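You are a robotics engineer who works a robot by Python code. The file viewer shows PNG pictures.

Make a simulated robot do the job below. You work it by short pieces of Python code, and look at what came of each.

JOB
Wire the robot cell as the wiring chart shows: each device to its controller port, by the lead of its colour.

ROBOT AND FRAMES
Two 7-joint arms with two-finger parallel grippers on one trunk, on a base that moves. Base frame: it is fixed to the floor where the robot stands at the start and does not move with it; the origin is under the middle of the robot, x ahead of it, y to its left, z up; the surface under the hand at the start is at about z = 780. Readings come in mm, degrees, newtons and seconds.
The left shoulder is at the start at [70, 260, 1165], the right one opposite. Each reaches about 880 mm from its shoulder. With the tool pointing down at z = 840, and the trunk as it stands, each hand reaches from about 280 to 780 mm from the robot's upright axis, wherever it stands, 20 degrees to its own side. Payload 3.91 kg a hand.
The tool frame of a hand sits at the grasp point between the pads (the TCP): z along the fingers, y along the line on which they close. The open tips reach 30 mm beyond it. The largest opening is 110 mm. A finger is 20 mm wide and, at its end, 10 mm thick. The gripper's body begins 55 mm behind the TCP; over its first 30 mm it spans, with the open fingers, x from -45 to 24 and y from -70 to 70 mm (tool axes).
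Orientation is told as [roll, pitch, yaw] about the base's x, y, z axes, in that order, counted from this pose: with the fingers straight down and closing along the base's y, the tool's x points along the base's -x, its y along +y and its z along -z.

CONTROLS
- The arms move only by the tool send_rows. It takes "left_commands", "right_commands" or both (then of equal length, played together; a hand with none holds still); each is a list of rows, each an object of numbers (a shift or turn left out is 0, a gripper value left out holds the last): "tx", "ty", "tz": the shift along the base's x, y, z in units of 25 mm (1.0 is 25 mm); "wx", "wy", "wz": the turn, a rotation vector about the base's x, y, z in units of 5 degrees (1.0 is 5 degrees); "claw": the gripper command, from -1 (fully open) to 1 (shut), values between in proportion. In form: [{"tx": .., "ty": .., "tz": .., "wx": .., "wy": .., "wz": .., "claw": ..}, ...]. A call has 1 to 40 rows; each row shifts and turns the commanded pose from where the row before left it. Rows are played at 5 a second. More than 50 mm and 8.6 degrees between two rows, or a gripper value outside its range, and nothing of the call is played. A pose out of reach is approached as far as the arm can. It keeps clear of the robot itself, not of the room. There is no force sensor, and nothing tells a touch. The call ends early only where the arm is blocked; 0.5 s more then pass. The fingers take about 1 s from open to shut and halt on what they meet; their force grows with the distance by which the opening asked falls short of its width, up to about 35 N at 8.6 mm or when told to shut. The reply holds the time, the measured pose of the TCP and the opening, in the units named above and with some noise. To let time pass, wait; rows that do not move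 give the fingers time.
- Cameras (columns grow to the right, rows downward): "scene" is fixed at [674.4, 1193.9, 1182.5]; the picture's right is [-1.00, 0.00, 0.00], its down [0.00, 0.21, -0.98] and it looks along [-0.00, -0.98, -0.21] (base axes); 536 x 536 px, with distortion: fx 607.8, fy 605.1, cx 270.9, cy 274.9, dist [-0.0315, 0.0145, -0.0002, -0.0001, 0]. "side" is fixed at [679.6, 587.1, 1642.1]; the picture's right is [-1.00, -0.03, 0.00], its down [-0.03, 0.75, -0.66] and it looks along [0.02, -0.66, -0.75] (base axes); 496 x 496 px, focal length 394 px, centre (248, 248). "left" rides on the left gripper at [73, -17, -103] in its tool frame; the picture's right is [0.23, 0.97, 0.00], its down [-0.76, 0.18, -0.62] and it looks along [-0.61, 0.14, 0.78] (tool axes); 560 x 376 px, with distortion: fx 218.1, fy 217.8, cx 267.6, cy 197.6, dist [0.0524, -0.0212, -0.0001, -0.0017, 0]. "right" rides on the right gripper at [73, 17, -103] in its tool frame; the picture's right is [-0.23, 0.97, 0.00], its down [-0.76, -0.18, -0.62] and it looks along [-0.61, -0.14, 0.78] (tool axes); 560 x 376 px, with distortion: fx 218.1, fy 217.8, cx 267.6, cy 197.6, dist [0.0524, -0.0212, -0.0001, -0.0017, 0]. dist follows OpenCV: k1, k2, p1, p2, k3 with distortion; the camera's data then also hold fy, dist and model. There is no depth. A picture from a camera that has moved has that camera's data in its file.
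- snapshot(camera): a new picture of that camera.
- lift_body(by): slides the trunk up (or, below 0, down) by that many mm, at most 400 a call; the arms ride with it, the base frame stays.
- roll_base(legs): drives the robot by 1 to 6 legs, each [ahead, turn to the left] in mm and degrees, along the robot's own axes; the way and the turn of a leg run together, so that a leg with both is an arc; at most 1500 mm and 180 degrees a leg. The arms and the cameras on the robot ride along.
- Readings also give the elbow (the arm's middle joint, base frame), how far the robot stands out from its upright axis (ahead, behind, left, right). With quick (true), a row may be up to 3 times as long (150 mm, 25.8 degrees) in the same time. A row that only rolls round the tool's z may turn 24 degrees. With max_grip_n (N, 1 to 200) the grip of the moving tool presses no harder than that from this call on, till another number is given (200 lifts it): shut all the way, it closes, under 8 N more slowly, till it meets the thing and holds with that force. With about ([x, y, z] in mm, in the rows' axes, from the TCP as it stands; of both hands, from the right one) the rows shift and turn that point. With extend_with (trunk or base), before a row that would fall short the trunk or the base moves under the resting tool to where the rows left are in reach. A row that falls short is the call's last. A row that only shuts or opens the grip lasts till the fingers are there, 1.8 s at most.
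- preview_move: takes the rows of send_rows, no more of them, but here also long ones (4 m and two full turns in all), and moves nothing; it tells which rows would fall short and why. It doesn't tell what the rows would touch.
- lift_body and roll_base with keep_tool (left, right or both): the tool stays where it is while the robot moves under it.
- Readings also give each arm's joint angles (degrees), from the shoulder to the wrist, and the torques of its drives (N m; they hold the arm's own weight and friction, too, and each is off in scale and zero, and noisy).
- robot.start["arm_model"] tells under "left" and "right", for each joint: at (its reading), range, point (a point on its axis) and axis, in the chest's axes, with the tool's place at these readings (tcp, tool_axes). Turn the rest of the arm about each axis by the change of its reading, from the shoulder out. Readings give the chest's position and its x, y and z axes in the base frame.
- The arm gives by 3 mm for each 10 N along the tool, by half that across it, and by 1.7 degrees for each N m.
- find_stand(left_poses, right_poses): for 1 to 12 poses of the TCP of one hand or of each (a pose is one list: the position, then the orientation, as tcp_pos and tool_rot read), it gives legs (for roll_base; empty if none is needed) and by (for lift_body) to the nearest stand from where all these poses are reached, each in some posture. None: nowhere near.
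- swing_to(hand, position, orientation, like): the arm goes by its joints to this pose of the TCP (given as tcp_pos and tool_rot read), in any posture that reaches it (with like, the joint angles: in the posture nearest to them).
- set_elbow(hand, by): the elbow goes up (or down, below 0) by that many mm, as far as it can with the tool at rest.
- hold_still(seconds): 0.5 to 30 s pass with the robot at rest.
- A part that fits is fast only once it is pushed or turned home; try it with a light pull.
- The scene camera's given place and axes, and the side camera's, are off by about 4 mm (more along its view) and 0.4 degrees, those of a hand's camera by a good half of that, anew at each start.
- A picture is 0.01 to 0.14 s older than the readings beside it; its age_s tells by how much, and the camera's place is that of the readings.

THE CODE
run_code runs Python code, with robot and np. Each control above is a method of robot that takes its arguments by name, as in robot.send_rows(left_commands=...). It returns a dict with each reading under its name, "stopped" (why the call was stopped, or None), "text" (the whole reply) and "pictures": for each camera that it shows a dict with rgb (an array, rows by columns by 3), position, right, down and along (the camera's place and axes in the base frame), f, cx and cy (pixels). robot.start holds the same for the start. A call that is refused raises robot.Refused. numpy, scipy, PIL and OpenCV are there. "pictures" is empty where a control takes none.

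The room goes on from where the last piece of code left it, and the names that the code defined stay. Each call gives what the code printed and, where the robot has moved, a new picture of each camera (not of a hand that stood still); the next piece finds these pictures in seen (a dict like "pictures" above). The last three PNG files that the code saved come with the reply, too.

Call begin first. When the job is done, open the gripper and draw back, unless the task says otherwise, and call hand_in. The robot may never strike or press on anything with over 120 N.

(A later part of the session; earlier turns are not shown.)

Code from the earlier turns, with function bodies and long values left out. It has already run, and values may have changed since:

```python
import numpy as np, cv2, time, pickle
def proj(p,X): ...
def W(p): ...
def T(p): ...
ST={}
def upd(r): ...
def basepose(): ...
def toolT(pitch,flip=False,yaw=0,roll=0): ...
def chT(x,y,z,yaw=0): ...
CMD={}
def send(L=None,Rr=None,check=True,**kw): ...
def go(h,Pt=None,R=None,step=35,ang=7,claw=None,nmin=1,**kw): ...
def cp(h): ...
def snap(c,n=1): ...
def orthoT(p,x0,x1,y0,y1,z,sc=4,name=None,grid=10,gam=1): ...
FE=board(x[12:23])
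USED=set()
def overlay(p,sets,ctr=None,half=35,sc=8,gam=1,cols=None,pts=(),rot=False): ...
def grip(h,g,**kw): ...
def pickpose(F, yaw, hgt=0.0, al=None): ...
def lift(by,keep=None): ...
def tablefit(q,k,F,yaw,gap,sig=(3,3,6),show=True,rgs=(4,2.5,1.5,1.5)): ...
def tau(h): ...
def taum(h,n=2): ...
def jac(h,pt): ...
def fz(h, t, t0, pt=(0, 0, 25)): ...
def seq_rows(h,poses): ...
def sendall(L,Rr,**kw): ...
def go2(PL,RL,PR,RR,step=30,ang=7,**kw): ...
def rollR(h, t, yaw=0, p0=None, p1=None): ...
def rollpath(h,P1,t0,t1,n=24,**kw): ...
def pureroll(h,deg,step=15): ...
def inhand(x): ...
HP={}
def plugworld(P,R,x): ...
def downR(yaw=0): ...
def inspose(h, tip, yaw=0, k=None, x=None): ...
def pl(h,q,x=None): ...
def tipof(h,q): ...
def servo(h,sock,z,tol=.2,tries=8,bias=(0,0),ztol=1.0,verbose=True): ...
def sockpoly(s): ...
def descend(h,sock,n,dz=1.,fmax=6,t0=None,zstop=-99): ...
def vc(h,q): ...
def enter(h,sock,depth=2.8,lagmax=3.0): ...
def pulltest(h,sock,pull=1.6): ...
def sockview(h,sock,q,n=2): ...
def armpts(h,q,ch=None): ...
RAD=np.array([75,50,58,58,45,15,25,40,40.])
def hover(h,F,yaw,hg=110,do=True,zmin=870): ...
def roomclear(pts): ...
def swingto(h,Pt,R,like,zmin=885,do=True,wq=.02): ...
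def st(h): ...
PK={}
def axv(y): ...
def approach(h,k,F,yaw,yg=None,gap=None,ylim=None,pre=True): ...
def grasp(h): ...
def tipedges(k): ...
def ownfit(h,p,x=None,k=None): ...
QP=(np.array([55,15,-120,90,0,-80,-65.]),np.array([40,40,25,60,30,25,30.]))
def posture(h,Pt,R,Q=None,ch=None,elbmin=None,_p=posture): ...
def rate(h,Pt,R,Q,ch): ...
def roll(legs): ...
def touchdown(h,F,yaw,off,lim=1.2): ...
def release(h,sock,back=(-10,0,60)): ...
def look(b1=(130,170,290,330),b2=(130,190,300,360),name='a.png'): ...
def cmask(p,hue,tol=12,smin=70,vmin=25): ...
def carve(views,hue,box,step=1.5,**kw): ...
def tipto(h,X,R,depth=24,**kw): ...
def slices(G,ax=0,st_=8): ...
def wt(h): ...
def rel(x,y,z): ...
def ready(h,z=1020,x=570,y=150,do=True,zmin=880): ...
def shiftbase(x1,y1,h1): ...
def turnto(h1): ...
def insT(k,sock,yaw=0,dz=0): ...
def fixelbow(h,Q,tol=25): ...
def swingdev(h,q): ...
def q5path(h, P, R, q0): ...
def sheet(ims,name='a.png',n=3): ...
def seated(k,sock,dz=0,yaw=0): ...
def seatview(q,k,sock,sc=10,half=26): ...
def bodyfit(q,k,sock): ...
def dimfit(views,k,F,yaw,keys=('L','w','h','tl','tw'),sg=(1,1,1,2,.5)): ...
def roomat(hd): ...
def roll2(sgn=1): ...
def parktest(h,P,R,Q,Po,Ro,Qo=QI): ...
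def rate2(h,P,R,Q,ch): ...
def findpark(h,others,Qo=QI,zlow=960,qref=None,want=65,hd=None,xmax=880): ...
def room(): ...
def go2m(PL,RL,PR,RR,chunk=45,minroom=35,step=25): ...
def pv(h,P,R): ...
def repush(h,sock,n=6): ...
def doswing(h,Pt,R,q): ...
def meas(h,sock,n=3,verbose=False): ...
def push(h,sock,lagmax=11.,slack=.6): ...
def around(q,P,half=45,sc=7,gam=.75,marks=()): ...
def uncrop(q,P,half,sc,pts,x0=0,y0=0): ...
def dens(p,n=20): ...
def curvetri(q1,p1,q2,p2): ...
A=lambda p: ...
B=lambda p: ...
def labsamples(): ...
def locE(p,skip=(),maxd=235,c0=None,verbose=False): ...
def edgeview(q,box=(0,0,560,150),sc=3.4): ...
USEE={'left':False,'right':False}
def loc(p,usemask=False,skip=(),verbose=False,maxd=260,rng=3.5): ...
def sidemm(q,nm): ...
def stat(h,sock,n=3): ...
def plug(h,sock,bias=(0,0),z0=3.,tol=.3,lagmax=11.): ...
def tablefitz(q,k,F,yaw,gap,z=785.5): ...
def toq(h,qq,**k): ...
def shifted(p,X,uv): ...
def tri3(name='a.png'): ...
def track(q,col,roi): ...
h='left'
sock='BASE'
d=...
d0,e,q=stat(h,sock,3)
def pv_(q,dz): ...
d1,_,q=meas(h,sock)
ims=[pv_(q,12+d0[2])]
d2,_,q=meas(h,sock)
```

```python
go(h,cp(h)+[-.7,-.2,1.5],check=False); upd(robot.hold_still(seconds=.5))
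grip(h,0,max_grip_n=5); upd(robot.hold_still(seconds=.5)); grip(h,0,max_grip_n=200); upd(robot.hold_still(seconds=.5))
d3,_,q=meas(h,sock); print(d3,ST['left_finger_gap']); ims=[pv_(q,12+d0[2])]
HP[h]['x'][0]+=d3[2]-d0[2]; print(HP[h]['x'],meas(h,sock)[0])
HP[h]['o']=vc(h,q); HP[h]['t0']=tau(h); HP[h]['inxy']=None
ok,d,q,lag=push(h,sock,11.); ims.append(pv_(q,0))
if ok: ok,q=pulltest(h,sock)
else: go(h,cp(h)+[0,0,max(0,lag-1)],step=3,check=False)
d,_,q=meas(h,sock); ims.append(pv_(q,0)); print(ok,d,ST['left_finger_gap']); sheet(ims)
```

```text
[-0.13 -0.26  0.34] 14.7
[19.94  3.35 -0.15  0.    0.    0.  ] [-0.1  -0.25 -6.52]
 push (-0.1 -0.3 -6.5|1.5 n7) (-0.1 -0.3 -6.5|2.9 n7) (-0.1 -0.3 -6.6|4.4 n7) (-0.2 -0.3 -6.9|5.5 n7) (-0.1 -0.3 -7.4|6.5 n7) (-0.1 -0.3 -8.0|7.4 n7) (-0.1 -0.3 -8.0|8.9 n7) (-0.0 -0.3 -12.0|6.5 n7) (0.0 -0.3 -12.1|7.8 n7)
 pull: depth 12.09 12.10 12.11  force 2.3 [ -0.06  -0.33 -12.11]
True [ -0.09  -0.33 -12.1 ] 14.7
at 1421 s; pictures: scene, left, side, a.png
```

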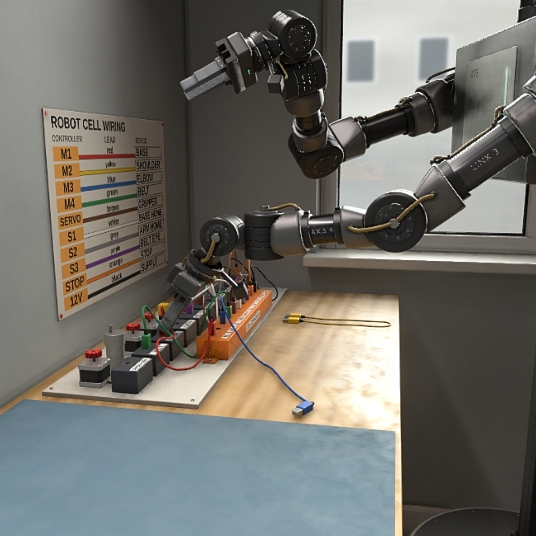

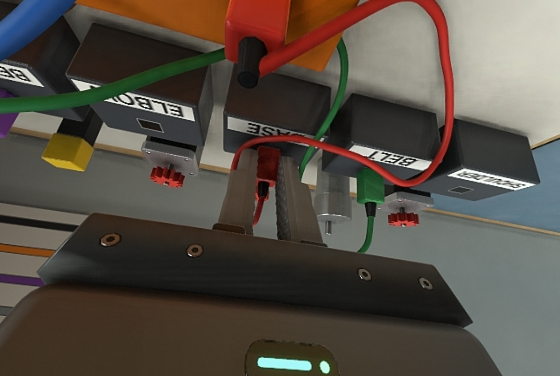

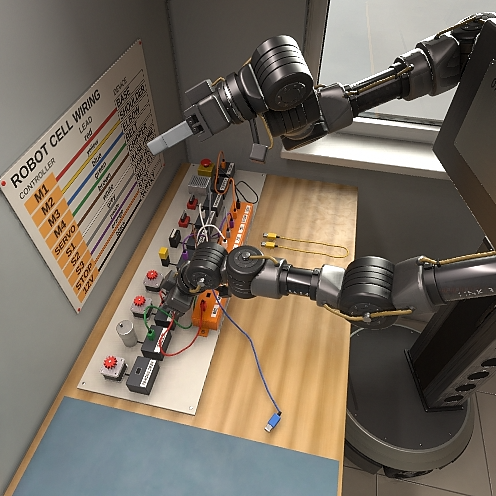

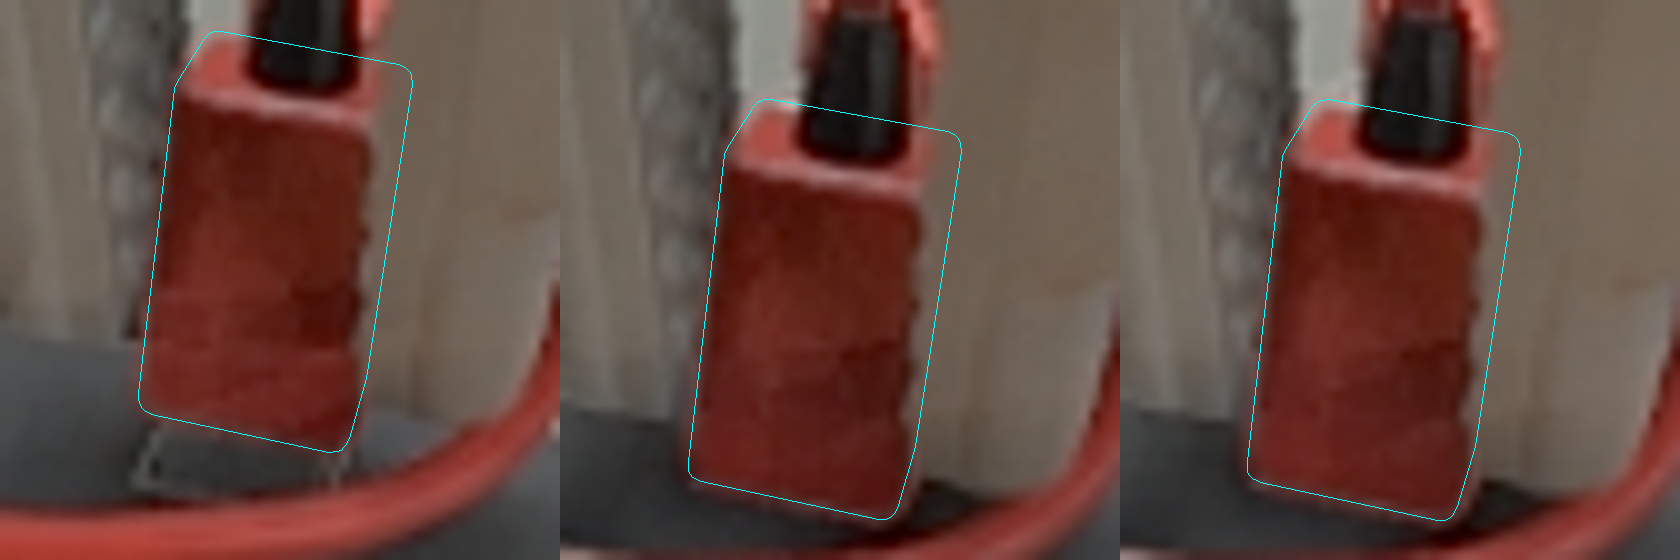

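```python
grip(h,22); USED.add('BASE'); zt=T(CMD[h][1][:,2]); go(h,cp(h)-zt*22,step=6); go(h,cp(h)-zt*15+[-15,0,0],step=6)
q=loc(snap(h,3)); sheet([seatview(q,'M','BASE'),seatview(q,'M','BELT')],'b.png'); tri3()
```

```text
at 1425 s; pictures: scene, left, side, b.png, a.png
```

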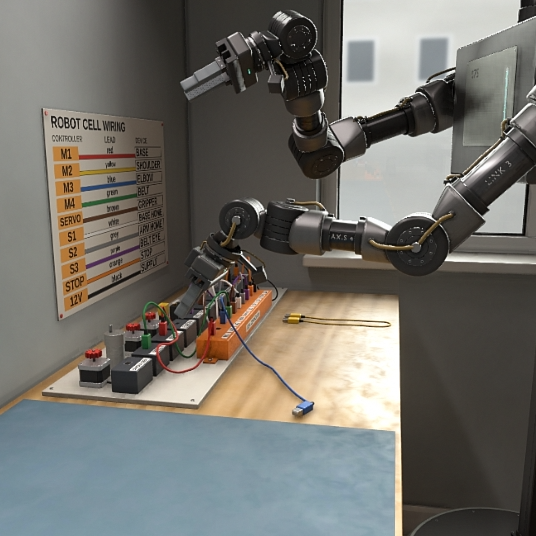

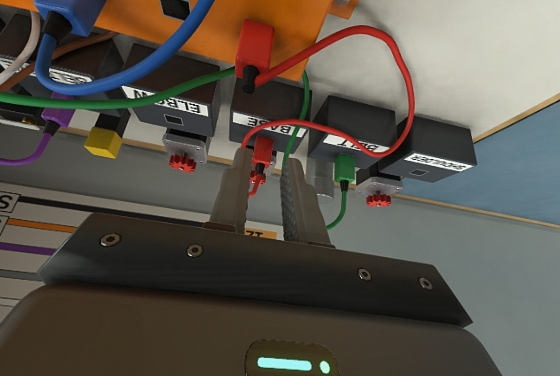

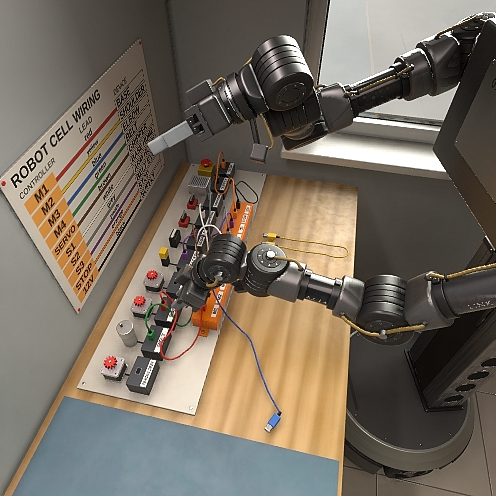

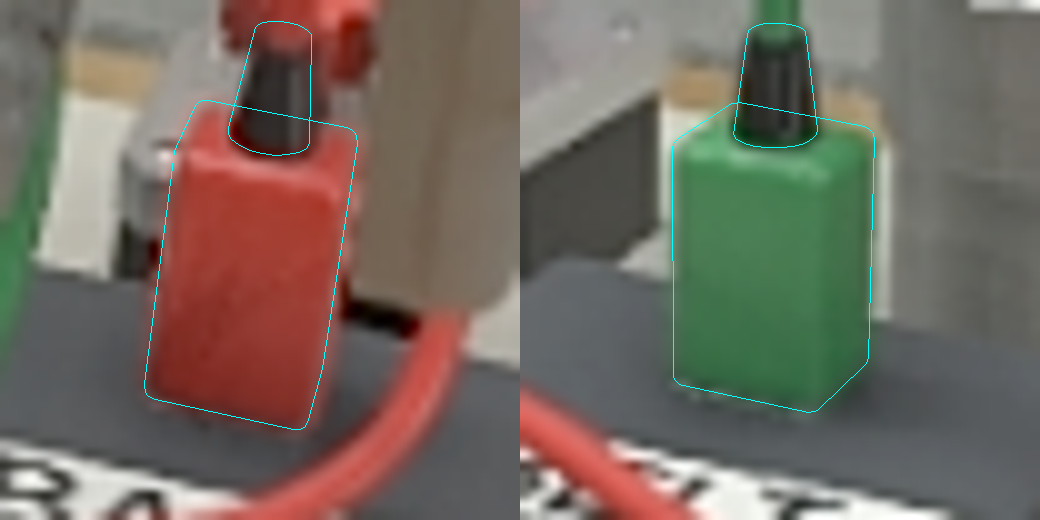

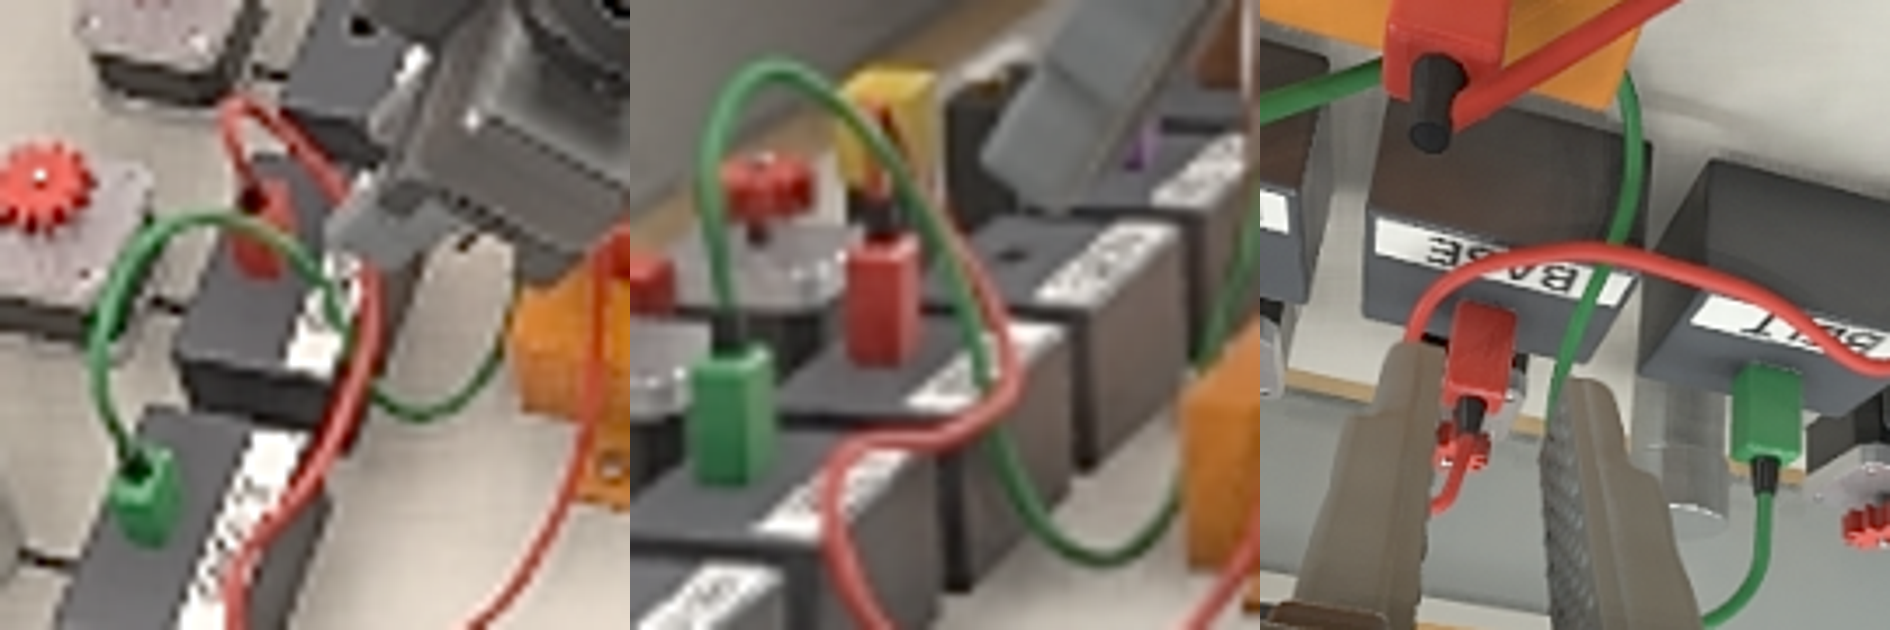

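```python
USEE['left']=False
go('left',cp('left')+[-30,10,70],step=15); go('left',[700,330,1010],toolT(42,False,20),step=25); st('left')
lift(38)
for k in range(2): send(pureroll('left',90),None); st('left')
for hd in (-5,-10,-15,-20):
    ch=chT(*basepose()[:2],1343,hd); print(hd,rate2('left',*pickpose([671,-50],-2,2),QP,ch),[rate2('right',*pickpose([672,-90],y,2),QP,ch) for y in (-22,-32)])
st('right'); print(roomat(-15))
```

```text
left cmd [ 700.  330. 1010.] q [ 35.  12. -44. 105.  23. -94.  25.] elb [ 344.  411. 1010.] grip 21.7 ch 1304 room 281 arms 88
left cmd [ 701.  327. 1047.] q [ 32.   8. -29. 105. -16. -94. -41.] elb [ 338.  388. 1034.] grip 21.7 ch 1341 room 281 arms 87
left cmd [ 701.  327. 1047.] q [  32.    2.  -16.  102.  -53.  -95. -108.] elb [ 352.  358. 1035.] grip 21.7 ch 1341 room 280 arms 88
-5 l m20 r244 ['r m26 r164', 'r m22 r162']
-10 l m23 r244 ['r m23 r166', 'r m19 r168']
-15 l m23 r244 ['r m18 r169', 'r m14 r174']
-20 l m23 r244 ['r m14 r167', 'r m9 r181']
right cmd [ 785.  213. 1329.] q [  68.   -3.  -50.   95.   25. -100.   50.] elb [ 611.  -66. 1215.] grip 23.8 ch 1341 room 191 arms 88
[194, 168, 165, 142]
at 1432 s; pictures: scene, right, left, side
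```

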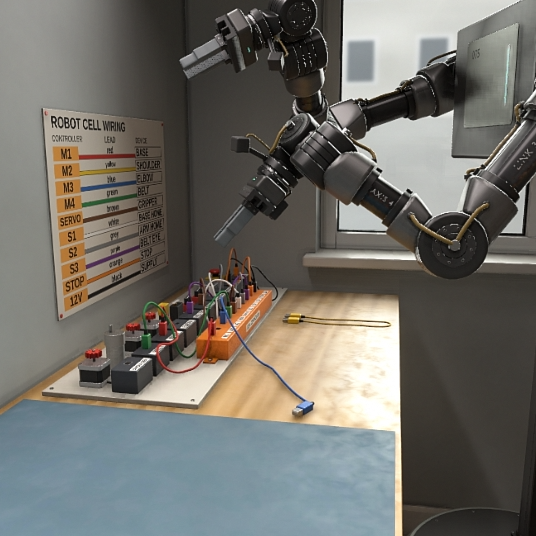

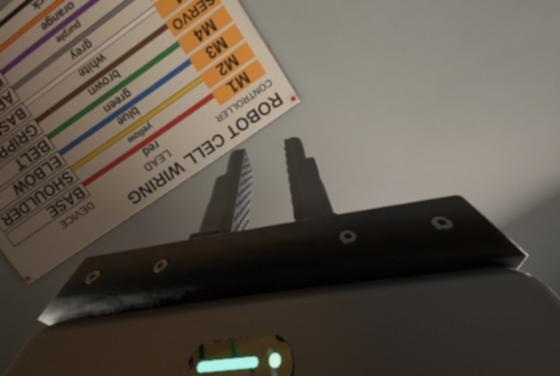

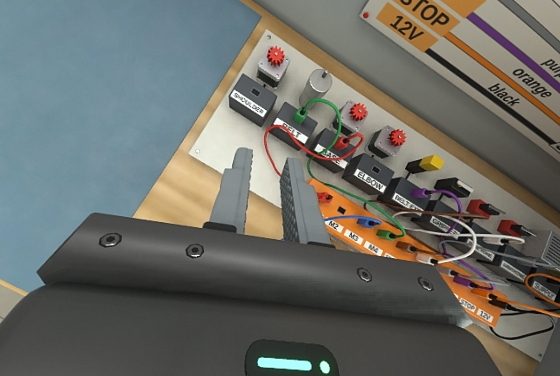

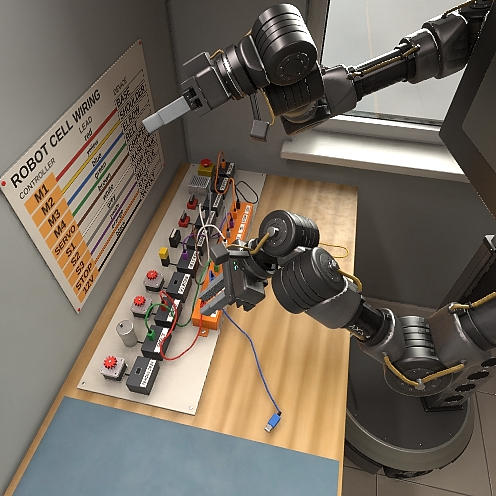

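```python
turnto(-9); st('left'); st('right')
Pw=np.array([650,-270,1080.]); Rw=toolT(57,True,-15); qq,ee,el=posture('right',Pw,Rw); print(qq.round(),ee,el.round())
print(swingto('right',Pw,Rw,qq,do=False)); print(hover('left',[671,-50],-2,110,do=False,zmin=845))
```

```text
base [146.1  20.2  -9.5] None
[146.1  20.2  -9.5]
left cmd [ 777.   54. 1048.] q [  32.    2.  -16.  103.  -53.  -95. -108.] elb [ 478.  234. 1035.] grip 21.7 ch 1342 room 202 arms 88
right cmd [ 804.  -83. 1331.] q [  67.   -3.  -50.   95.   25. -100.   50.] elb [ 527. -261. 1215.] grip 23.8 ch 1342 room 149 arms 88
[ 21.  13. -13. 127. -62. -92. -97.] 0.0012799630694831936 [ 316. -349. 1007.]
swing right [ 21.  13. -13. 127. -62. -92. -97.] ikerr 0.0 low 942 overboard 1109 gap 74 room 59
True
swing left [  57.    7. -113.   98.    3.  -97.  -66.] ikerr 0.0 low 882 overboard 1006 gap 56 room 202
True
at 1434 s; pictures: scene, right, left, side
```

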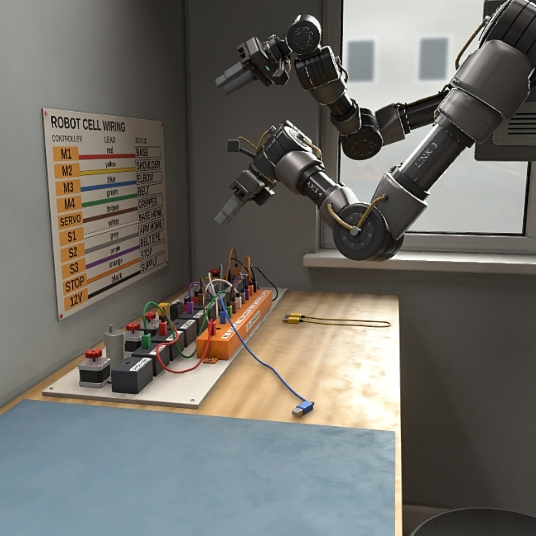

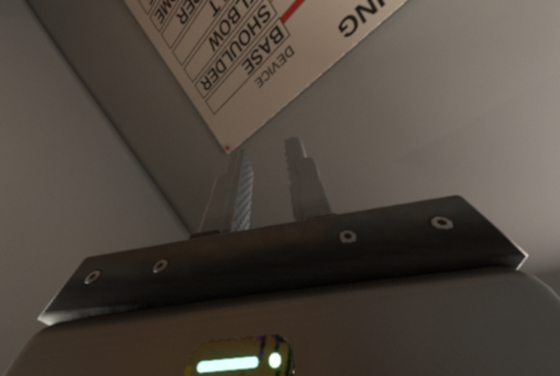

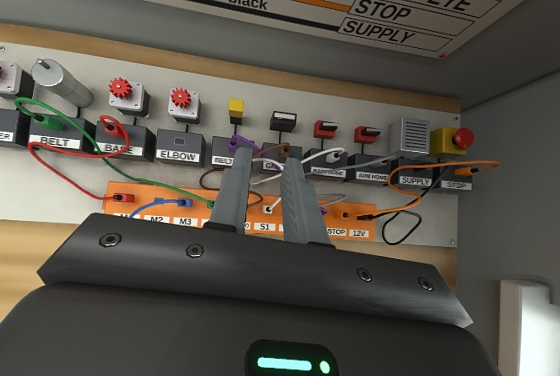

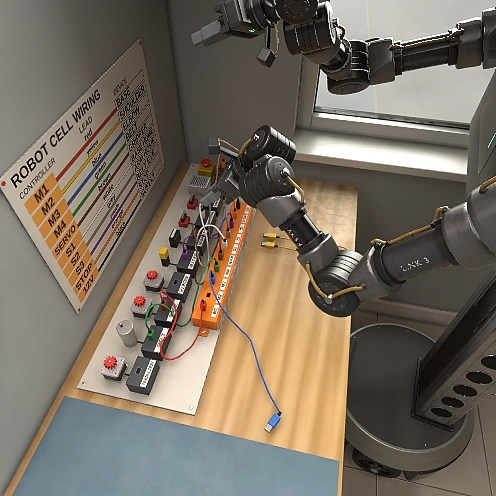

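```python
go('left',[690,10,1000],toolT(50,True,-2),step=25); st('left')
hover('left',[671,-50],-2,110,zmin=845); st('left')
ims=approach('left','M',(670,-50),-2,gap=24); sheet(ims); print(PK['left'])
```

```text
left cmd [ 690.   10. 1000.] q [ 36.  14. -54. 110. -50. -98. -70.] elb [ 499.  294. 1051.] grip 21.7 ch 1340 room 287 arms 146
swing left [  57.    7. -112.   98.    3.  -97.  -66.] ikerr 0.0 low 882 overboard 999 gap 123 room 249
left cmd [636. -49. 914.] q [  56.    8. -109.   98.   -6.  -97.  -60.] elb [ 563.  235. 1124.] grip 21.7 ch 1342 room 252 arms 166
left cmd [636. -49. 914.] q [  56.    8. -109.   98.   -6.  -97.  -60.] elb [ 563.  235. 1124.] grip 21.7 ch 1342 room 252 arms 166
 fit 45 [669.08 -49.06   1.67] 0.48 ng 7 viserr [ 0.92  1.32 -1.48]
 fit 20 [669.11 -48.88   2.45] 0.58 ng 4 viserr [ 1.12 -0.17 -1.58]
left cmd [635. -49. 824.] q [  52.    1. -118.   80.   -4.  -89.  -51.] elb [ 536.  198. 1097.] grip 23.8 ch 1342 room 238 arms 226
{'k': 'M', 'Fg': array([669.11, -48.88]), 'y': np.float64(2.4520937676546546), 'off': array([2.04, 1.15, 0.  ]), 'F': array([669.11, -48.88]), 'yaw': np.float64(2.4520937676546546)}
at 1442 s; pictures: scene, left, side, a.png
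```

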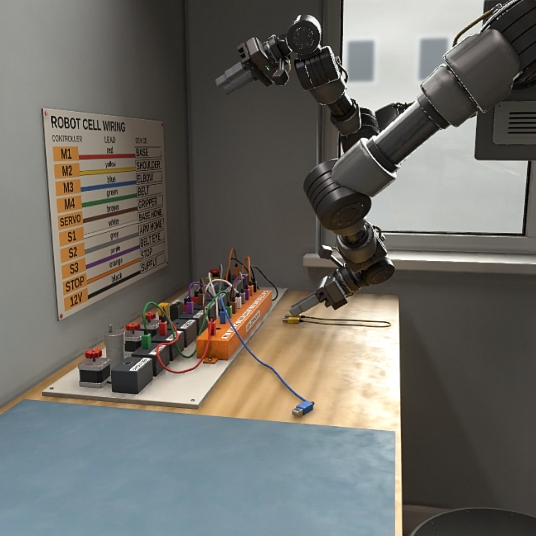

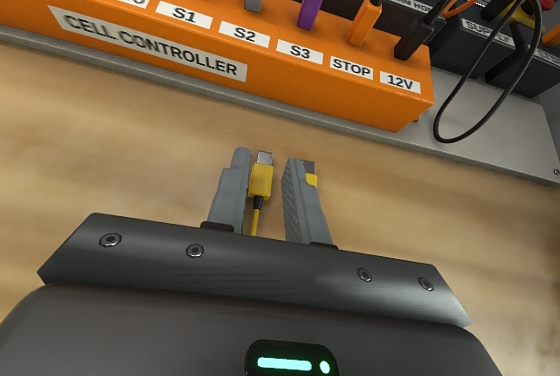

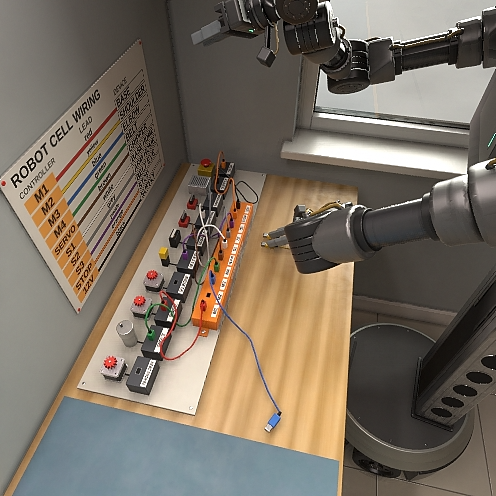

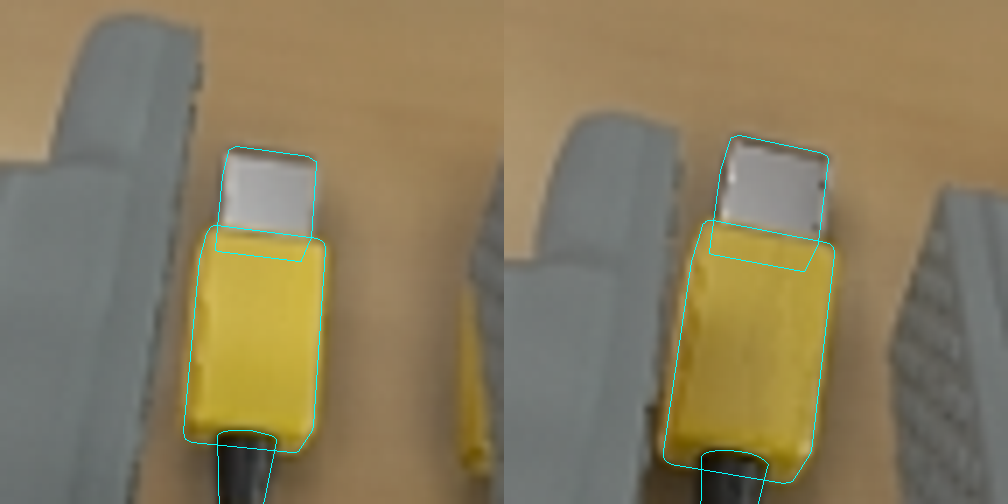

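```python
PK['left']['off'][0]-=1.8; PK['left']['y']=1.5
ims=grasp('left'); sheet(ims,'b.png'); st('left')
if 14.2<ST['left_finger_gap']<15.5:
    go('left',cp('left')+[0,0,60],step=15)
    go('left',[650,35,895],toolT(43,True,-5),step=20); st('left')
    go('left',[660,130,900],toolT(44,True,-8),step=20); st('left')
    q=loc(snap('left',3)); print(q['ng'])
    sheet([np.array(orthoT(q,560,760,-170,50,786,sc=4,gam=.8))])
```

```text
touch [(1.8, 0.0), (1.2, 0.4), (0.6, -1.1), (-0.0, 3.1)]
 apex [652.98 -48.88 781.94] [652.83 -48.51 782.  ] 3 grip 14.5
 inhand [15.94  3.35 -0.05] [ 0.31 -0.35  0.29 -0.34] [15.84  3.35 -0.  ] [ 0.32 -0.37  0.32 -0.31]
left cmd [634. -49. 826.] q [  52.    1. -119.   80.    1.  -90.  -55.] elb [ 536.  202. 1096.] grip 14.5 ch 1340 room 240 arms 224
left cmd [650.  35. 895.] q [ 41.  24. -84. 107. -10. -86. -82.] elb [ 511.  355. 1075.] grip 14.5 ch 1341 room 331 arms 223
left cmd [660. 130. 900.] q [ 46.  40. -92. 115.  -4. -76. -83.] elb [ 512.  444. 1126.] grip 14.5 ch 1341 room 318 arms 289
7
at 1455 s; pictures: scene, left, side, b.png, a.png
```

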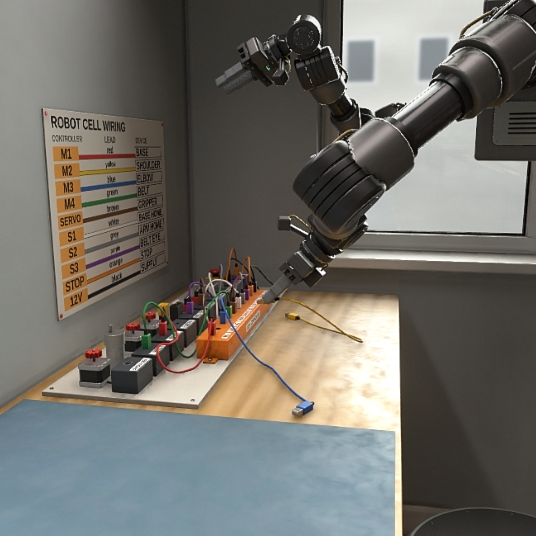

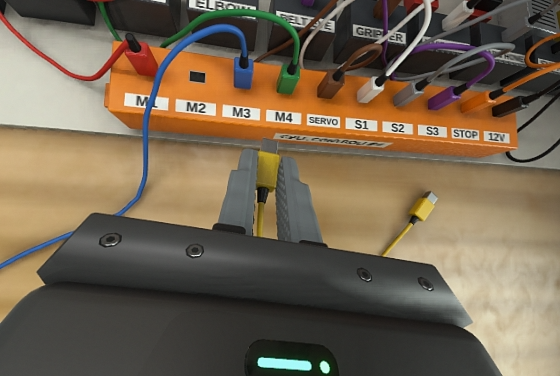

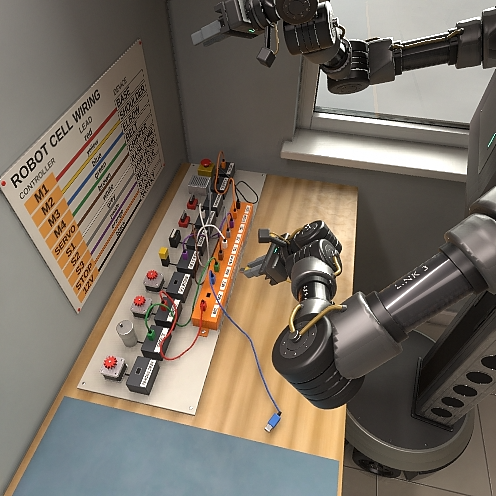

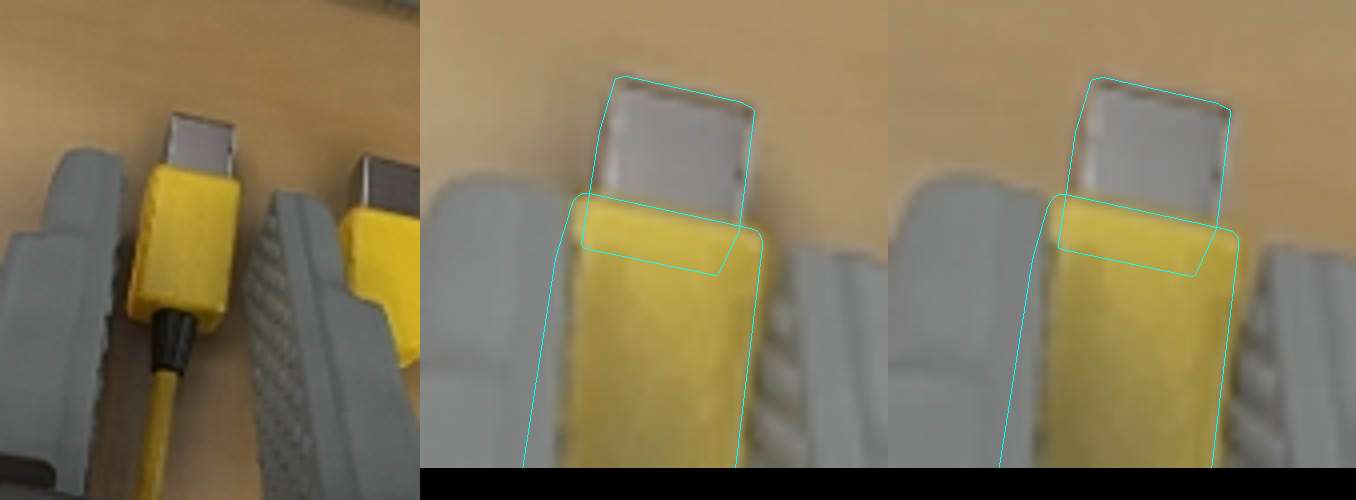

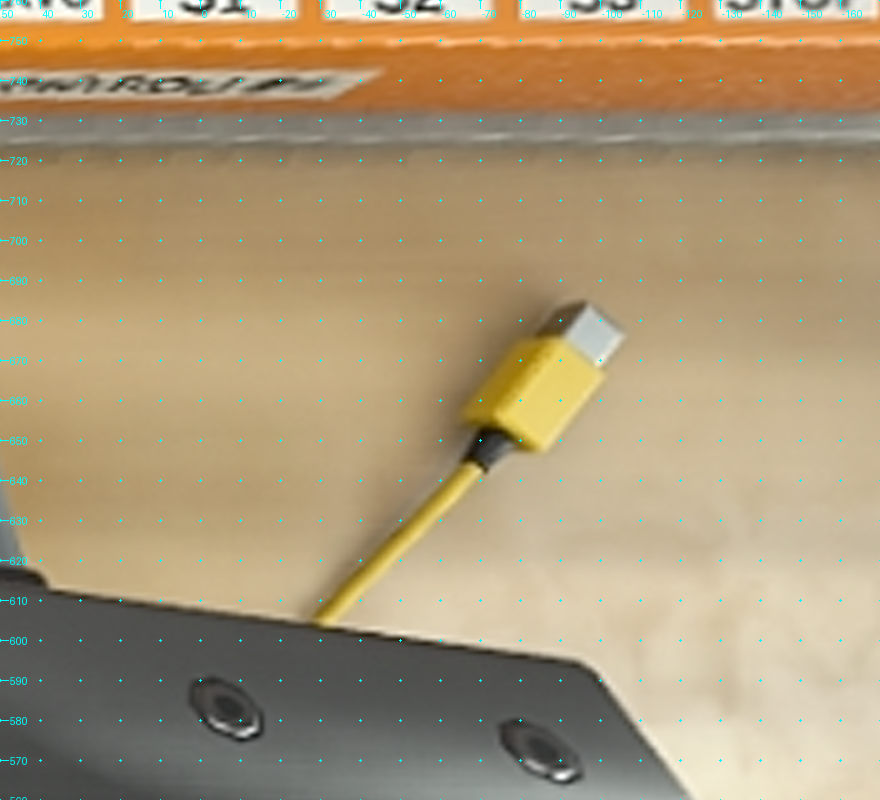

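```python
x,e,im=tablefit(q,'M',(671,-92),-40,ST['left_finger_gap'],sig=(4,4,8)); print(x,e); FB=x.copy(); sheet([im])
O=armpts('left',ST['left_joint angles'])
for y in (-22,-28,-33):
    Fg=x[:2]-13*axv(x[2])+13*axv(y)
    for hg in (110,2):
        P,R=pickpose(Fg,y,hg); qq,ee,el=posture('right',P,R); A_=armpts('right',qq)
        print(y,hg,qq.round(),round(ee,1),el.round(),'room %.0f'%roomclear(A_),'arms %.0f'%(np.linalg.norm(A_[:,None]-O[None],axis=2)-RAD[:,None]-RAD[None]).min())
print(hover('right',FB[:2],-20,110,do=False,zmin=845))
```

```text
[671.09 -92.88 -40.14] 0.3763884629143932
-22 110 [  56.    6. -109.   95.    4.  -99.  -68.] 0.0 [ 470. -310. 1118.] room 137 arms 1
-22 2 [  50.    0. -119.   74.    6.  -86.  -59.] 0.0 [ 450. -268. 1087.] room 164 arms 49
-28 110 [  53.    4. -106.   92.    5. -103.  -68.] 0.0 [ 465. -295. 1108.] room 152 arms -5
-28 2 [  48.   -1. -115.   71.    6.  -89.  -59.] 0.0 [ 441. -255. 1076.] room 162 arms 32
-33 110 [  52.    2. -104.   89.    5. -106.  -68.] 0.0 [ 462. -281. 1101.] room 166 arms -7
-33 2 [  46.   -3. -112.   67.    6.  -92.  -60.] 0.0 [ 435. -241. 1070.] room 164 arms 18
swing right [  57.    8. -111.   97.    3.  -98.  -67.] ikerr 0.0 low 882 overboard 1005 gap 5 room 129
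False
at 1455 s; pictures: a.png
```

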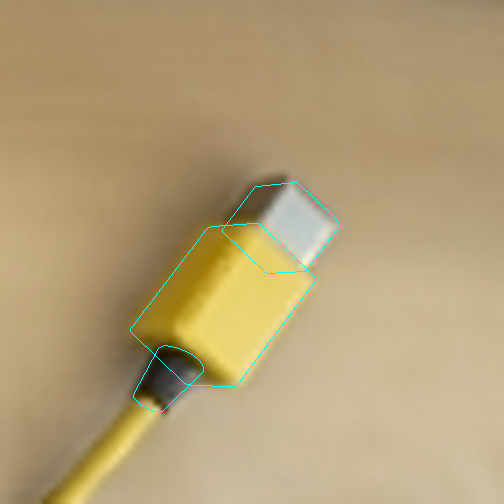

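```python
print(pv('left',np.array([668,128,900.]),toolT(42,True,-24)))
go('left',[668,128,900],toolT(42,True,-24),step=20); st('left')
q=loc(snap('left',3)); x,e,im=tablefit(q,'M',FB[:2],FB[2],ST['left_finger_gap'],sig=(4,4,8)); print(x,e); FB=x.copy(); sheet([im])
O=armpts('left',ST['left_joint angles'])
for y in (-22,-33):
    Fg=x[:2]-13*axv(x[2])+13*axv(y)
    for hg in (110,45,2):
        P,R=pickpose(Fg,y,hg); qq,ee,el=posture('right',P,R); A_=armpts('right',qq)
        print(y,hg,'arms %.0f'%(np.linalg.norm(A_[:,None]-O[None],axis=2)-RAD[:,None]-RAD[None]).min())
print(hover('right',FB[:2],-20,110,do=False,zmin=845))
```

```text
ok
left cmd [668. 128. 900.] q [ 49.  44. -91. 114. -13. -59. -88.] elb [ 513.  468. 1147.] grip 14.5 ch 1341 room 313 arms 293
[670.93 -92.56 -40.64] 0.3205963252280703
-22 110 arms 20
-22 45 arms 41
-22 2 arms 61
-33 110 arms 11
-33 45 arms 21
-33 2 arms 29
swing right [  57.    8. -111.   97.    4.  -98.  -67.] ikerr 0.0 low 882 overboard 1005 gap 22 room 129
True
at 1456 s; pictures: scene, left, side, a.png
```

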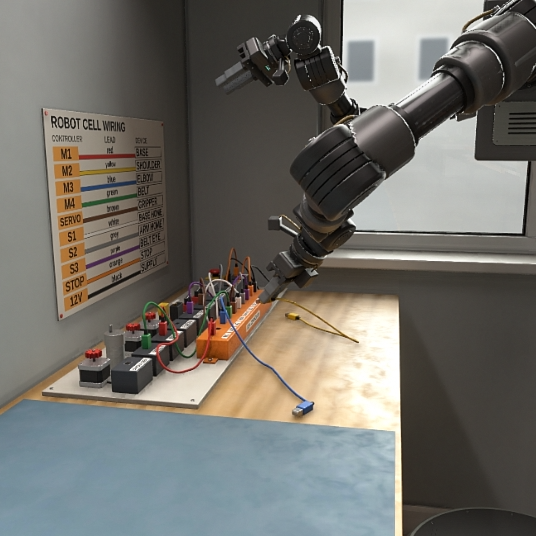

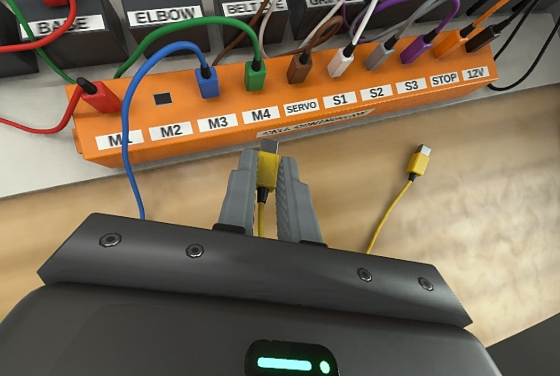

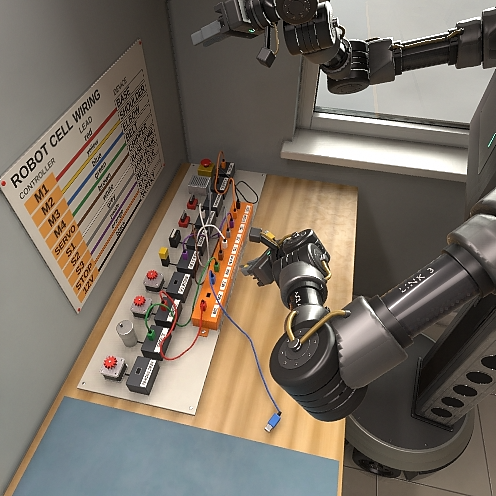

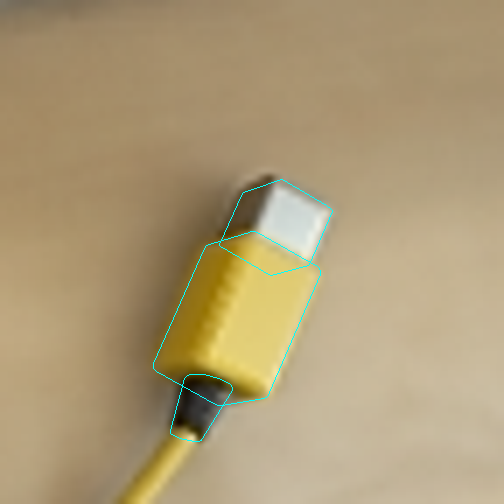

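```python
hover('right',FB[:2],-20,110,zmin=845); st('right')
if room()<40: raise RuntimeError('room')
ims=approach('right','M',FB[:2],FB[2],ylim=(-24,0)); ims+=approach('right','M',PK['right']['F'],PK['right']['yaw'],ylim=(-33,0),pre=False); sheet(ims); print(PK['right'])
```

```text
swing right [  57.    8. -111.   97.    4.  -98.  -67.] ikerr 0.0 low 882 overboard 1005 gap 22 room 129
right cmd [638. -81. 914.] q [  56.    8. -109.   97.   -1.  -98.  -64.] elb [ 470. -320. 1122.] grip 23.8 ch 1341 room 127 arms 27
right cmd [638. -81. 914.] q [  56.    8. -109.   97.   -1.  -98.  -64.] elb [ 470. -320. 1122.] grip 23.8 ch 1341 room 127 arms 27
 fit 45 [671.61 -91.24 -38.63] 0.43 ng 6 viserr [ 2.04  0.01 -1.78]
 fit 20 [671.34 -91.61 -39.6 ] 0.4 ng 4 viserr [-1.23 -0.36 -1.81]
right cmd [643. -74. 824.] q [  51.    1. -115.   77.    1.  -89.  -57.] elb [ 453. -271. 1090.] grip 30.9 ch 1341 room 166 arms 49
 fit 20 [671.53 -91.82 -38.88] 0.41 ng 5 viserr [ 0.74 -0.11 -2.5 ]
right cmd [643. -71. 824.] q [  47.   -2. -109.   71.    1.  -94.  -58.] elb [ 440. -249. 1074.] grip 26.7 ch 1339 room 164 arms 22
{'k': 'M', 'Fg': array([672.31, -90.74]), 'y': -33.0, 'off': array([ 0.74, -0.11,  0.  ]), 'F': array([671.53, -91.82]), 'yaw': np.float64(-38.8831220188844)}
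at 1465 s; pictures: scene, right, side, a.png
```

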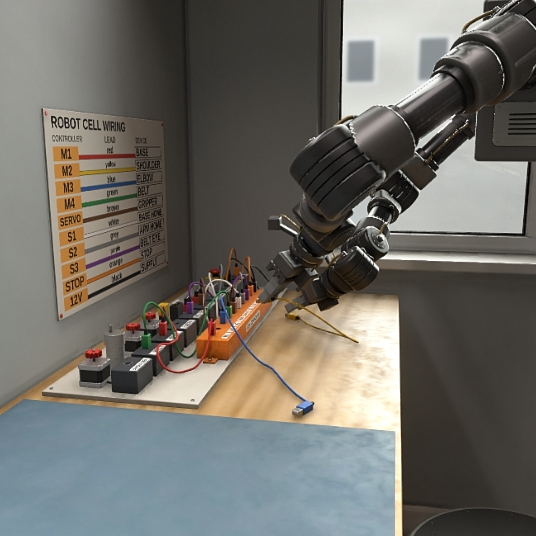

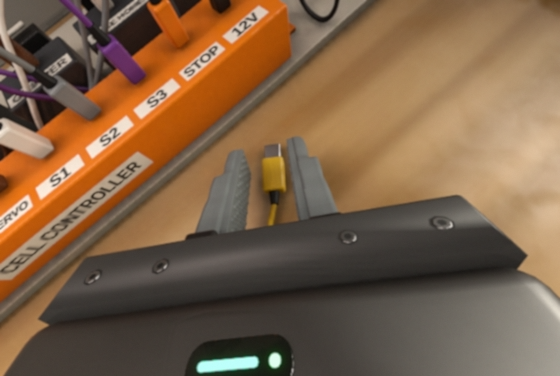

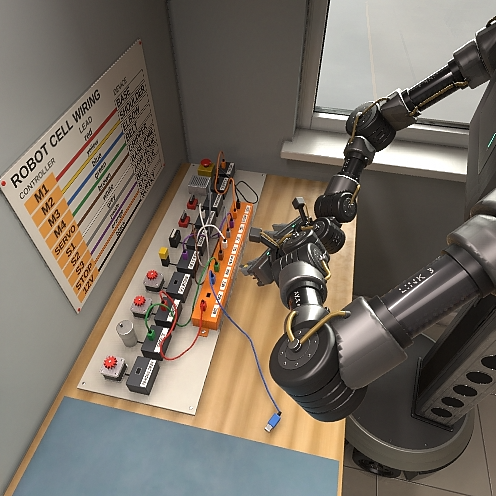

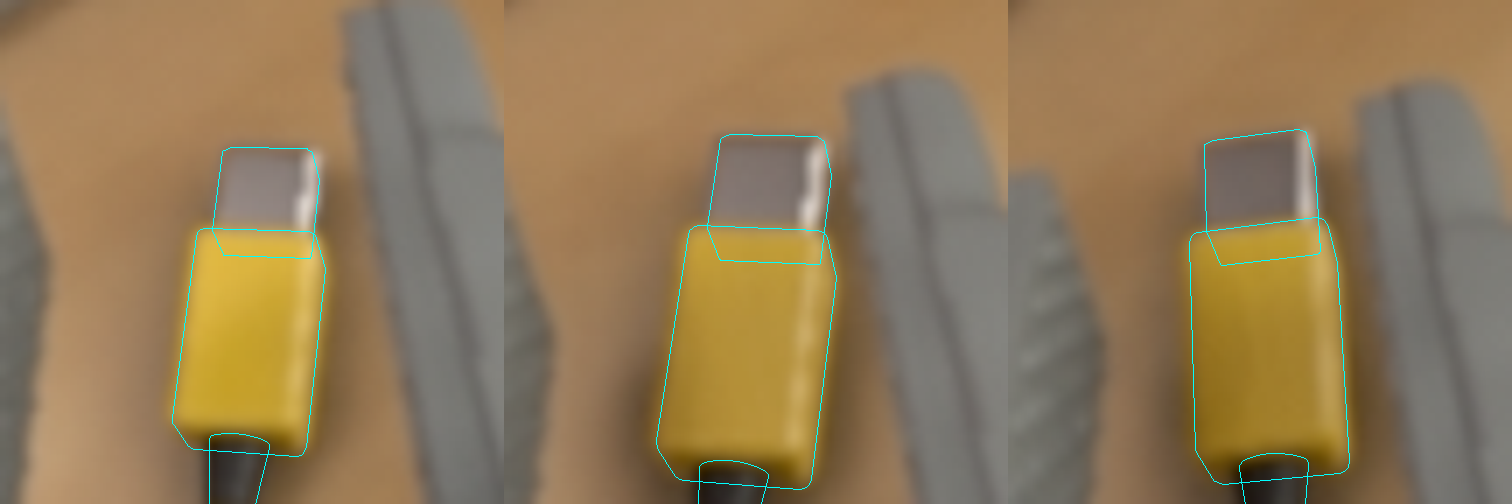

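```python
PK['right']['off'][:2]-=1.0*axv(-33)[:2]
ims=grasp('right'); sheet(ims,'b.png'); st('right')
if 14.2<ST['right_finger_gap']<15.5:
    go2m([672,150,940],toolT(42,True,-15),cp('right')+[5,0,60],toolT(42,True,-28),minroom=35)
    go2m([690,175,1040],toolT(42,True,-5),[690,-75,1035],toolT(42,True,-8),minroom=35)
    st('left');st('right')
    look((200,170,400,370),(220,150,400,330))
```

```text
touch [(1.8, 1.0), (1.2, 0.8), (0.6, 1.2), (-0.0, 5.1)]
 apex [658.41 -82.27 782.28] [658.29 -81.35 782.27] 3 grip 15.2
 inhand [17.25  3.35  0.96] [ 0.56 -0.29 -0.2   0.2 ] [17.2   3.35  0.76] [ 0.58 -0.56 -0.21  0.21]
right cmd [643. -71. 826.] q [  47.   -2. -109.   72.    0.  -95.  -57.] elb [ 441. -251. 1076.] grip 15.2 ch 1340 room 165 arms 23
room [144, 123]
room [121, 118, 114, 120]
left cmd [ 690.  175. 1040.] q [  89.   33. -110.  129.  -85.  -54.   15.] elb [ 614.  389. 1325.] grip 14.5 ch 1339 room 290 arms 56
right cmd [ 690.  -75. 1035.] q [  35.    2.  -48.  105.  -20.  -99. -113.] elb [ 400. -277. 1040.] grip 15.1 ch 1339 room 120 arms 56
at 1482 s; pictures: scene, right, left, side, b.png, a.png
```

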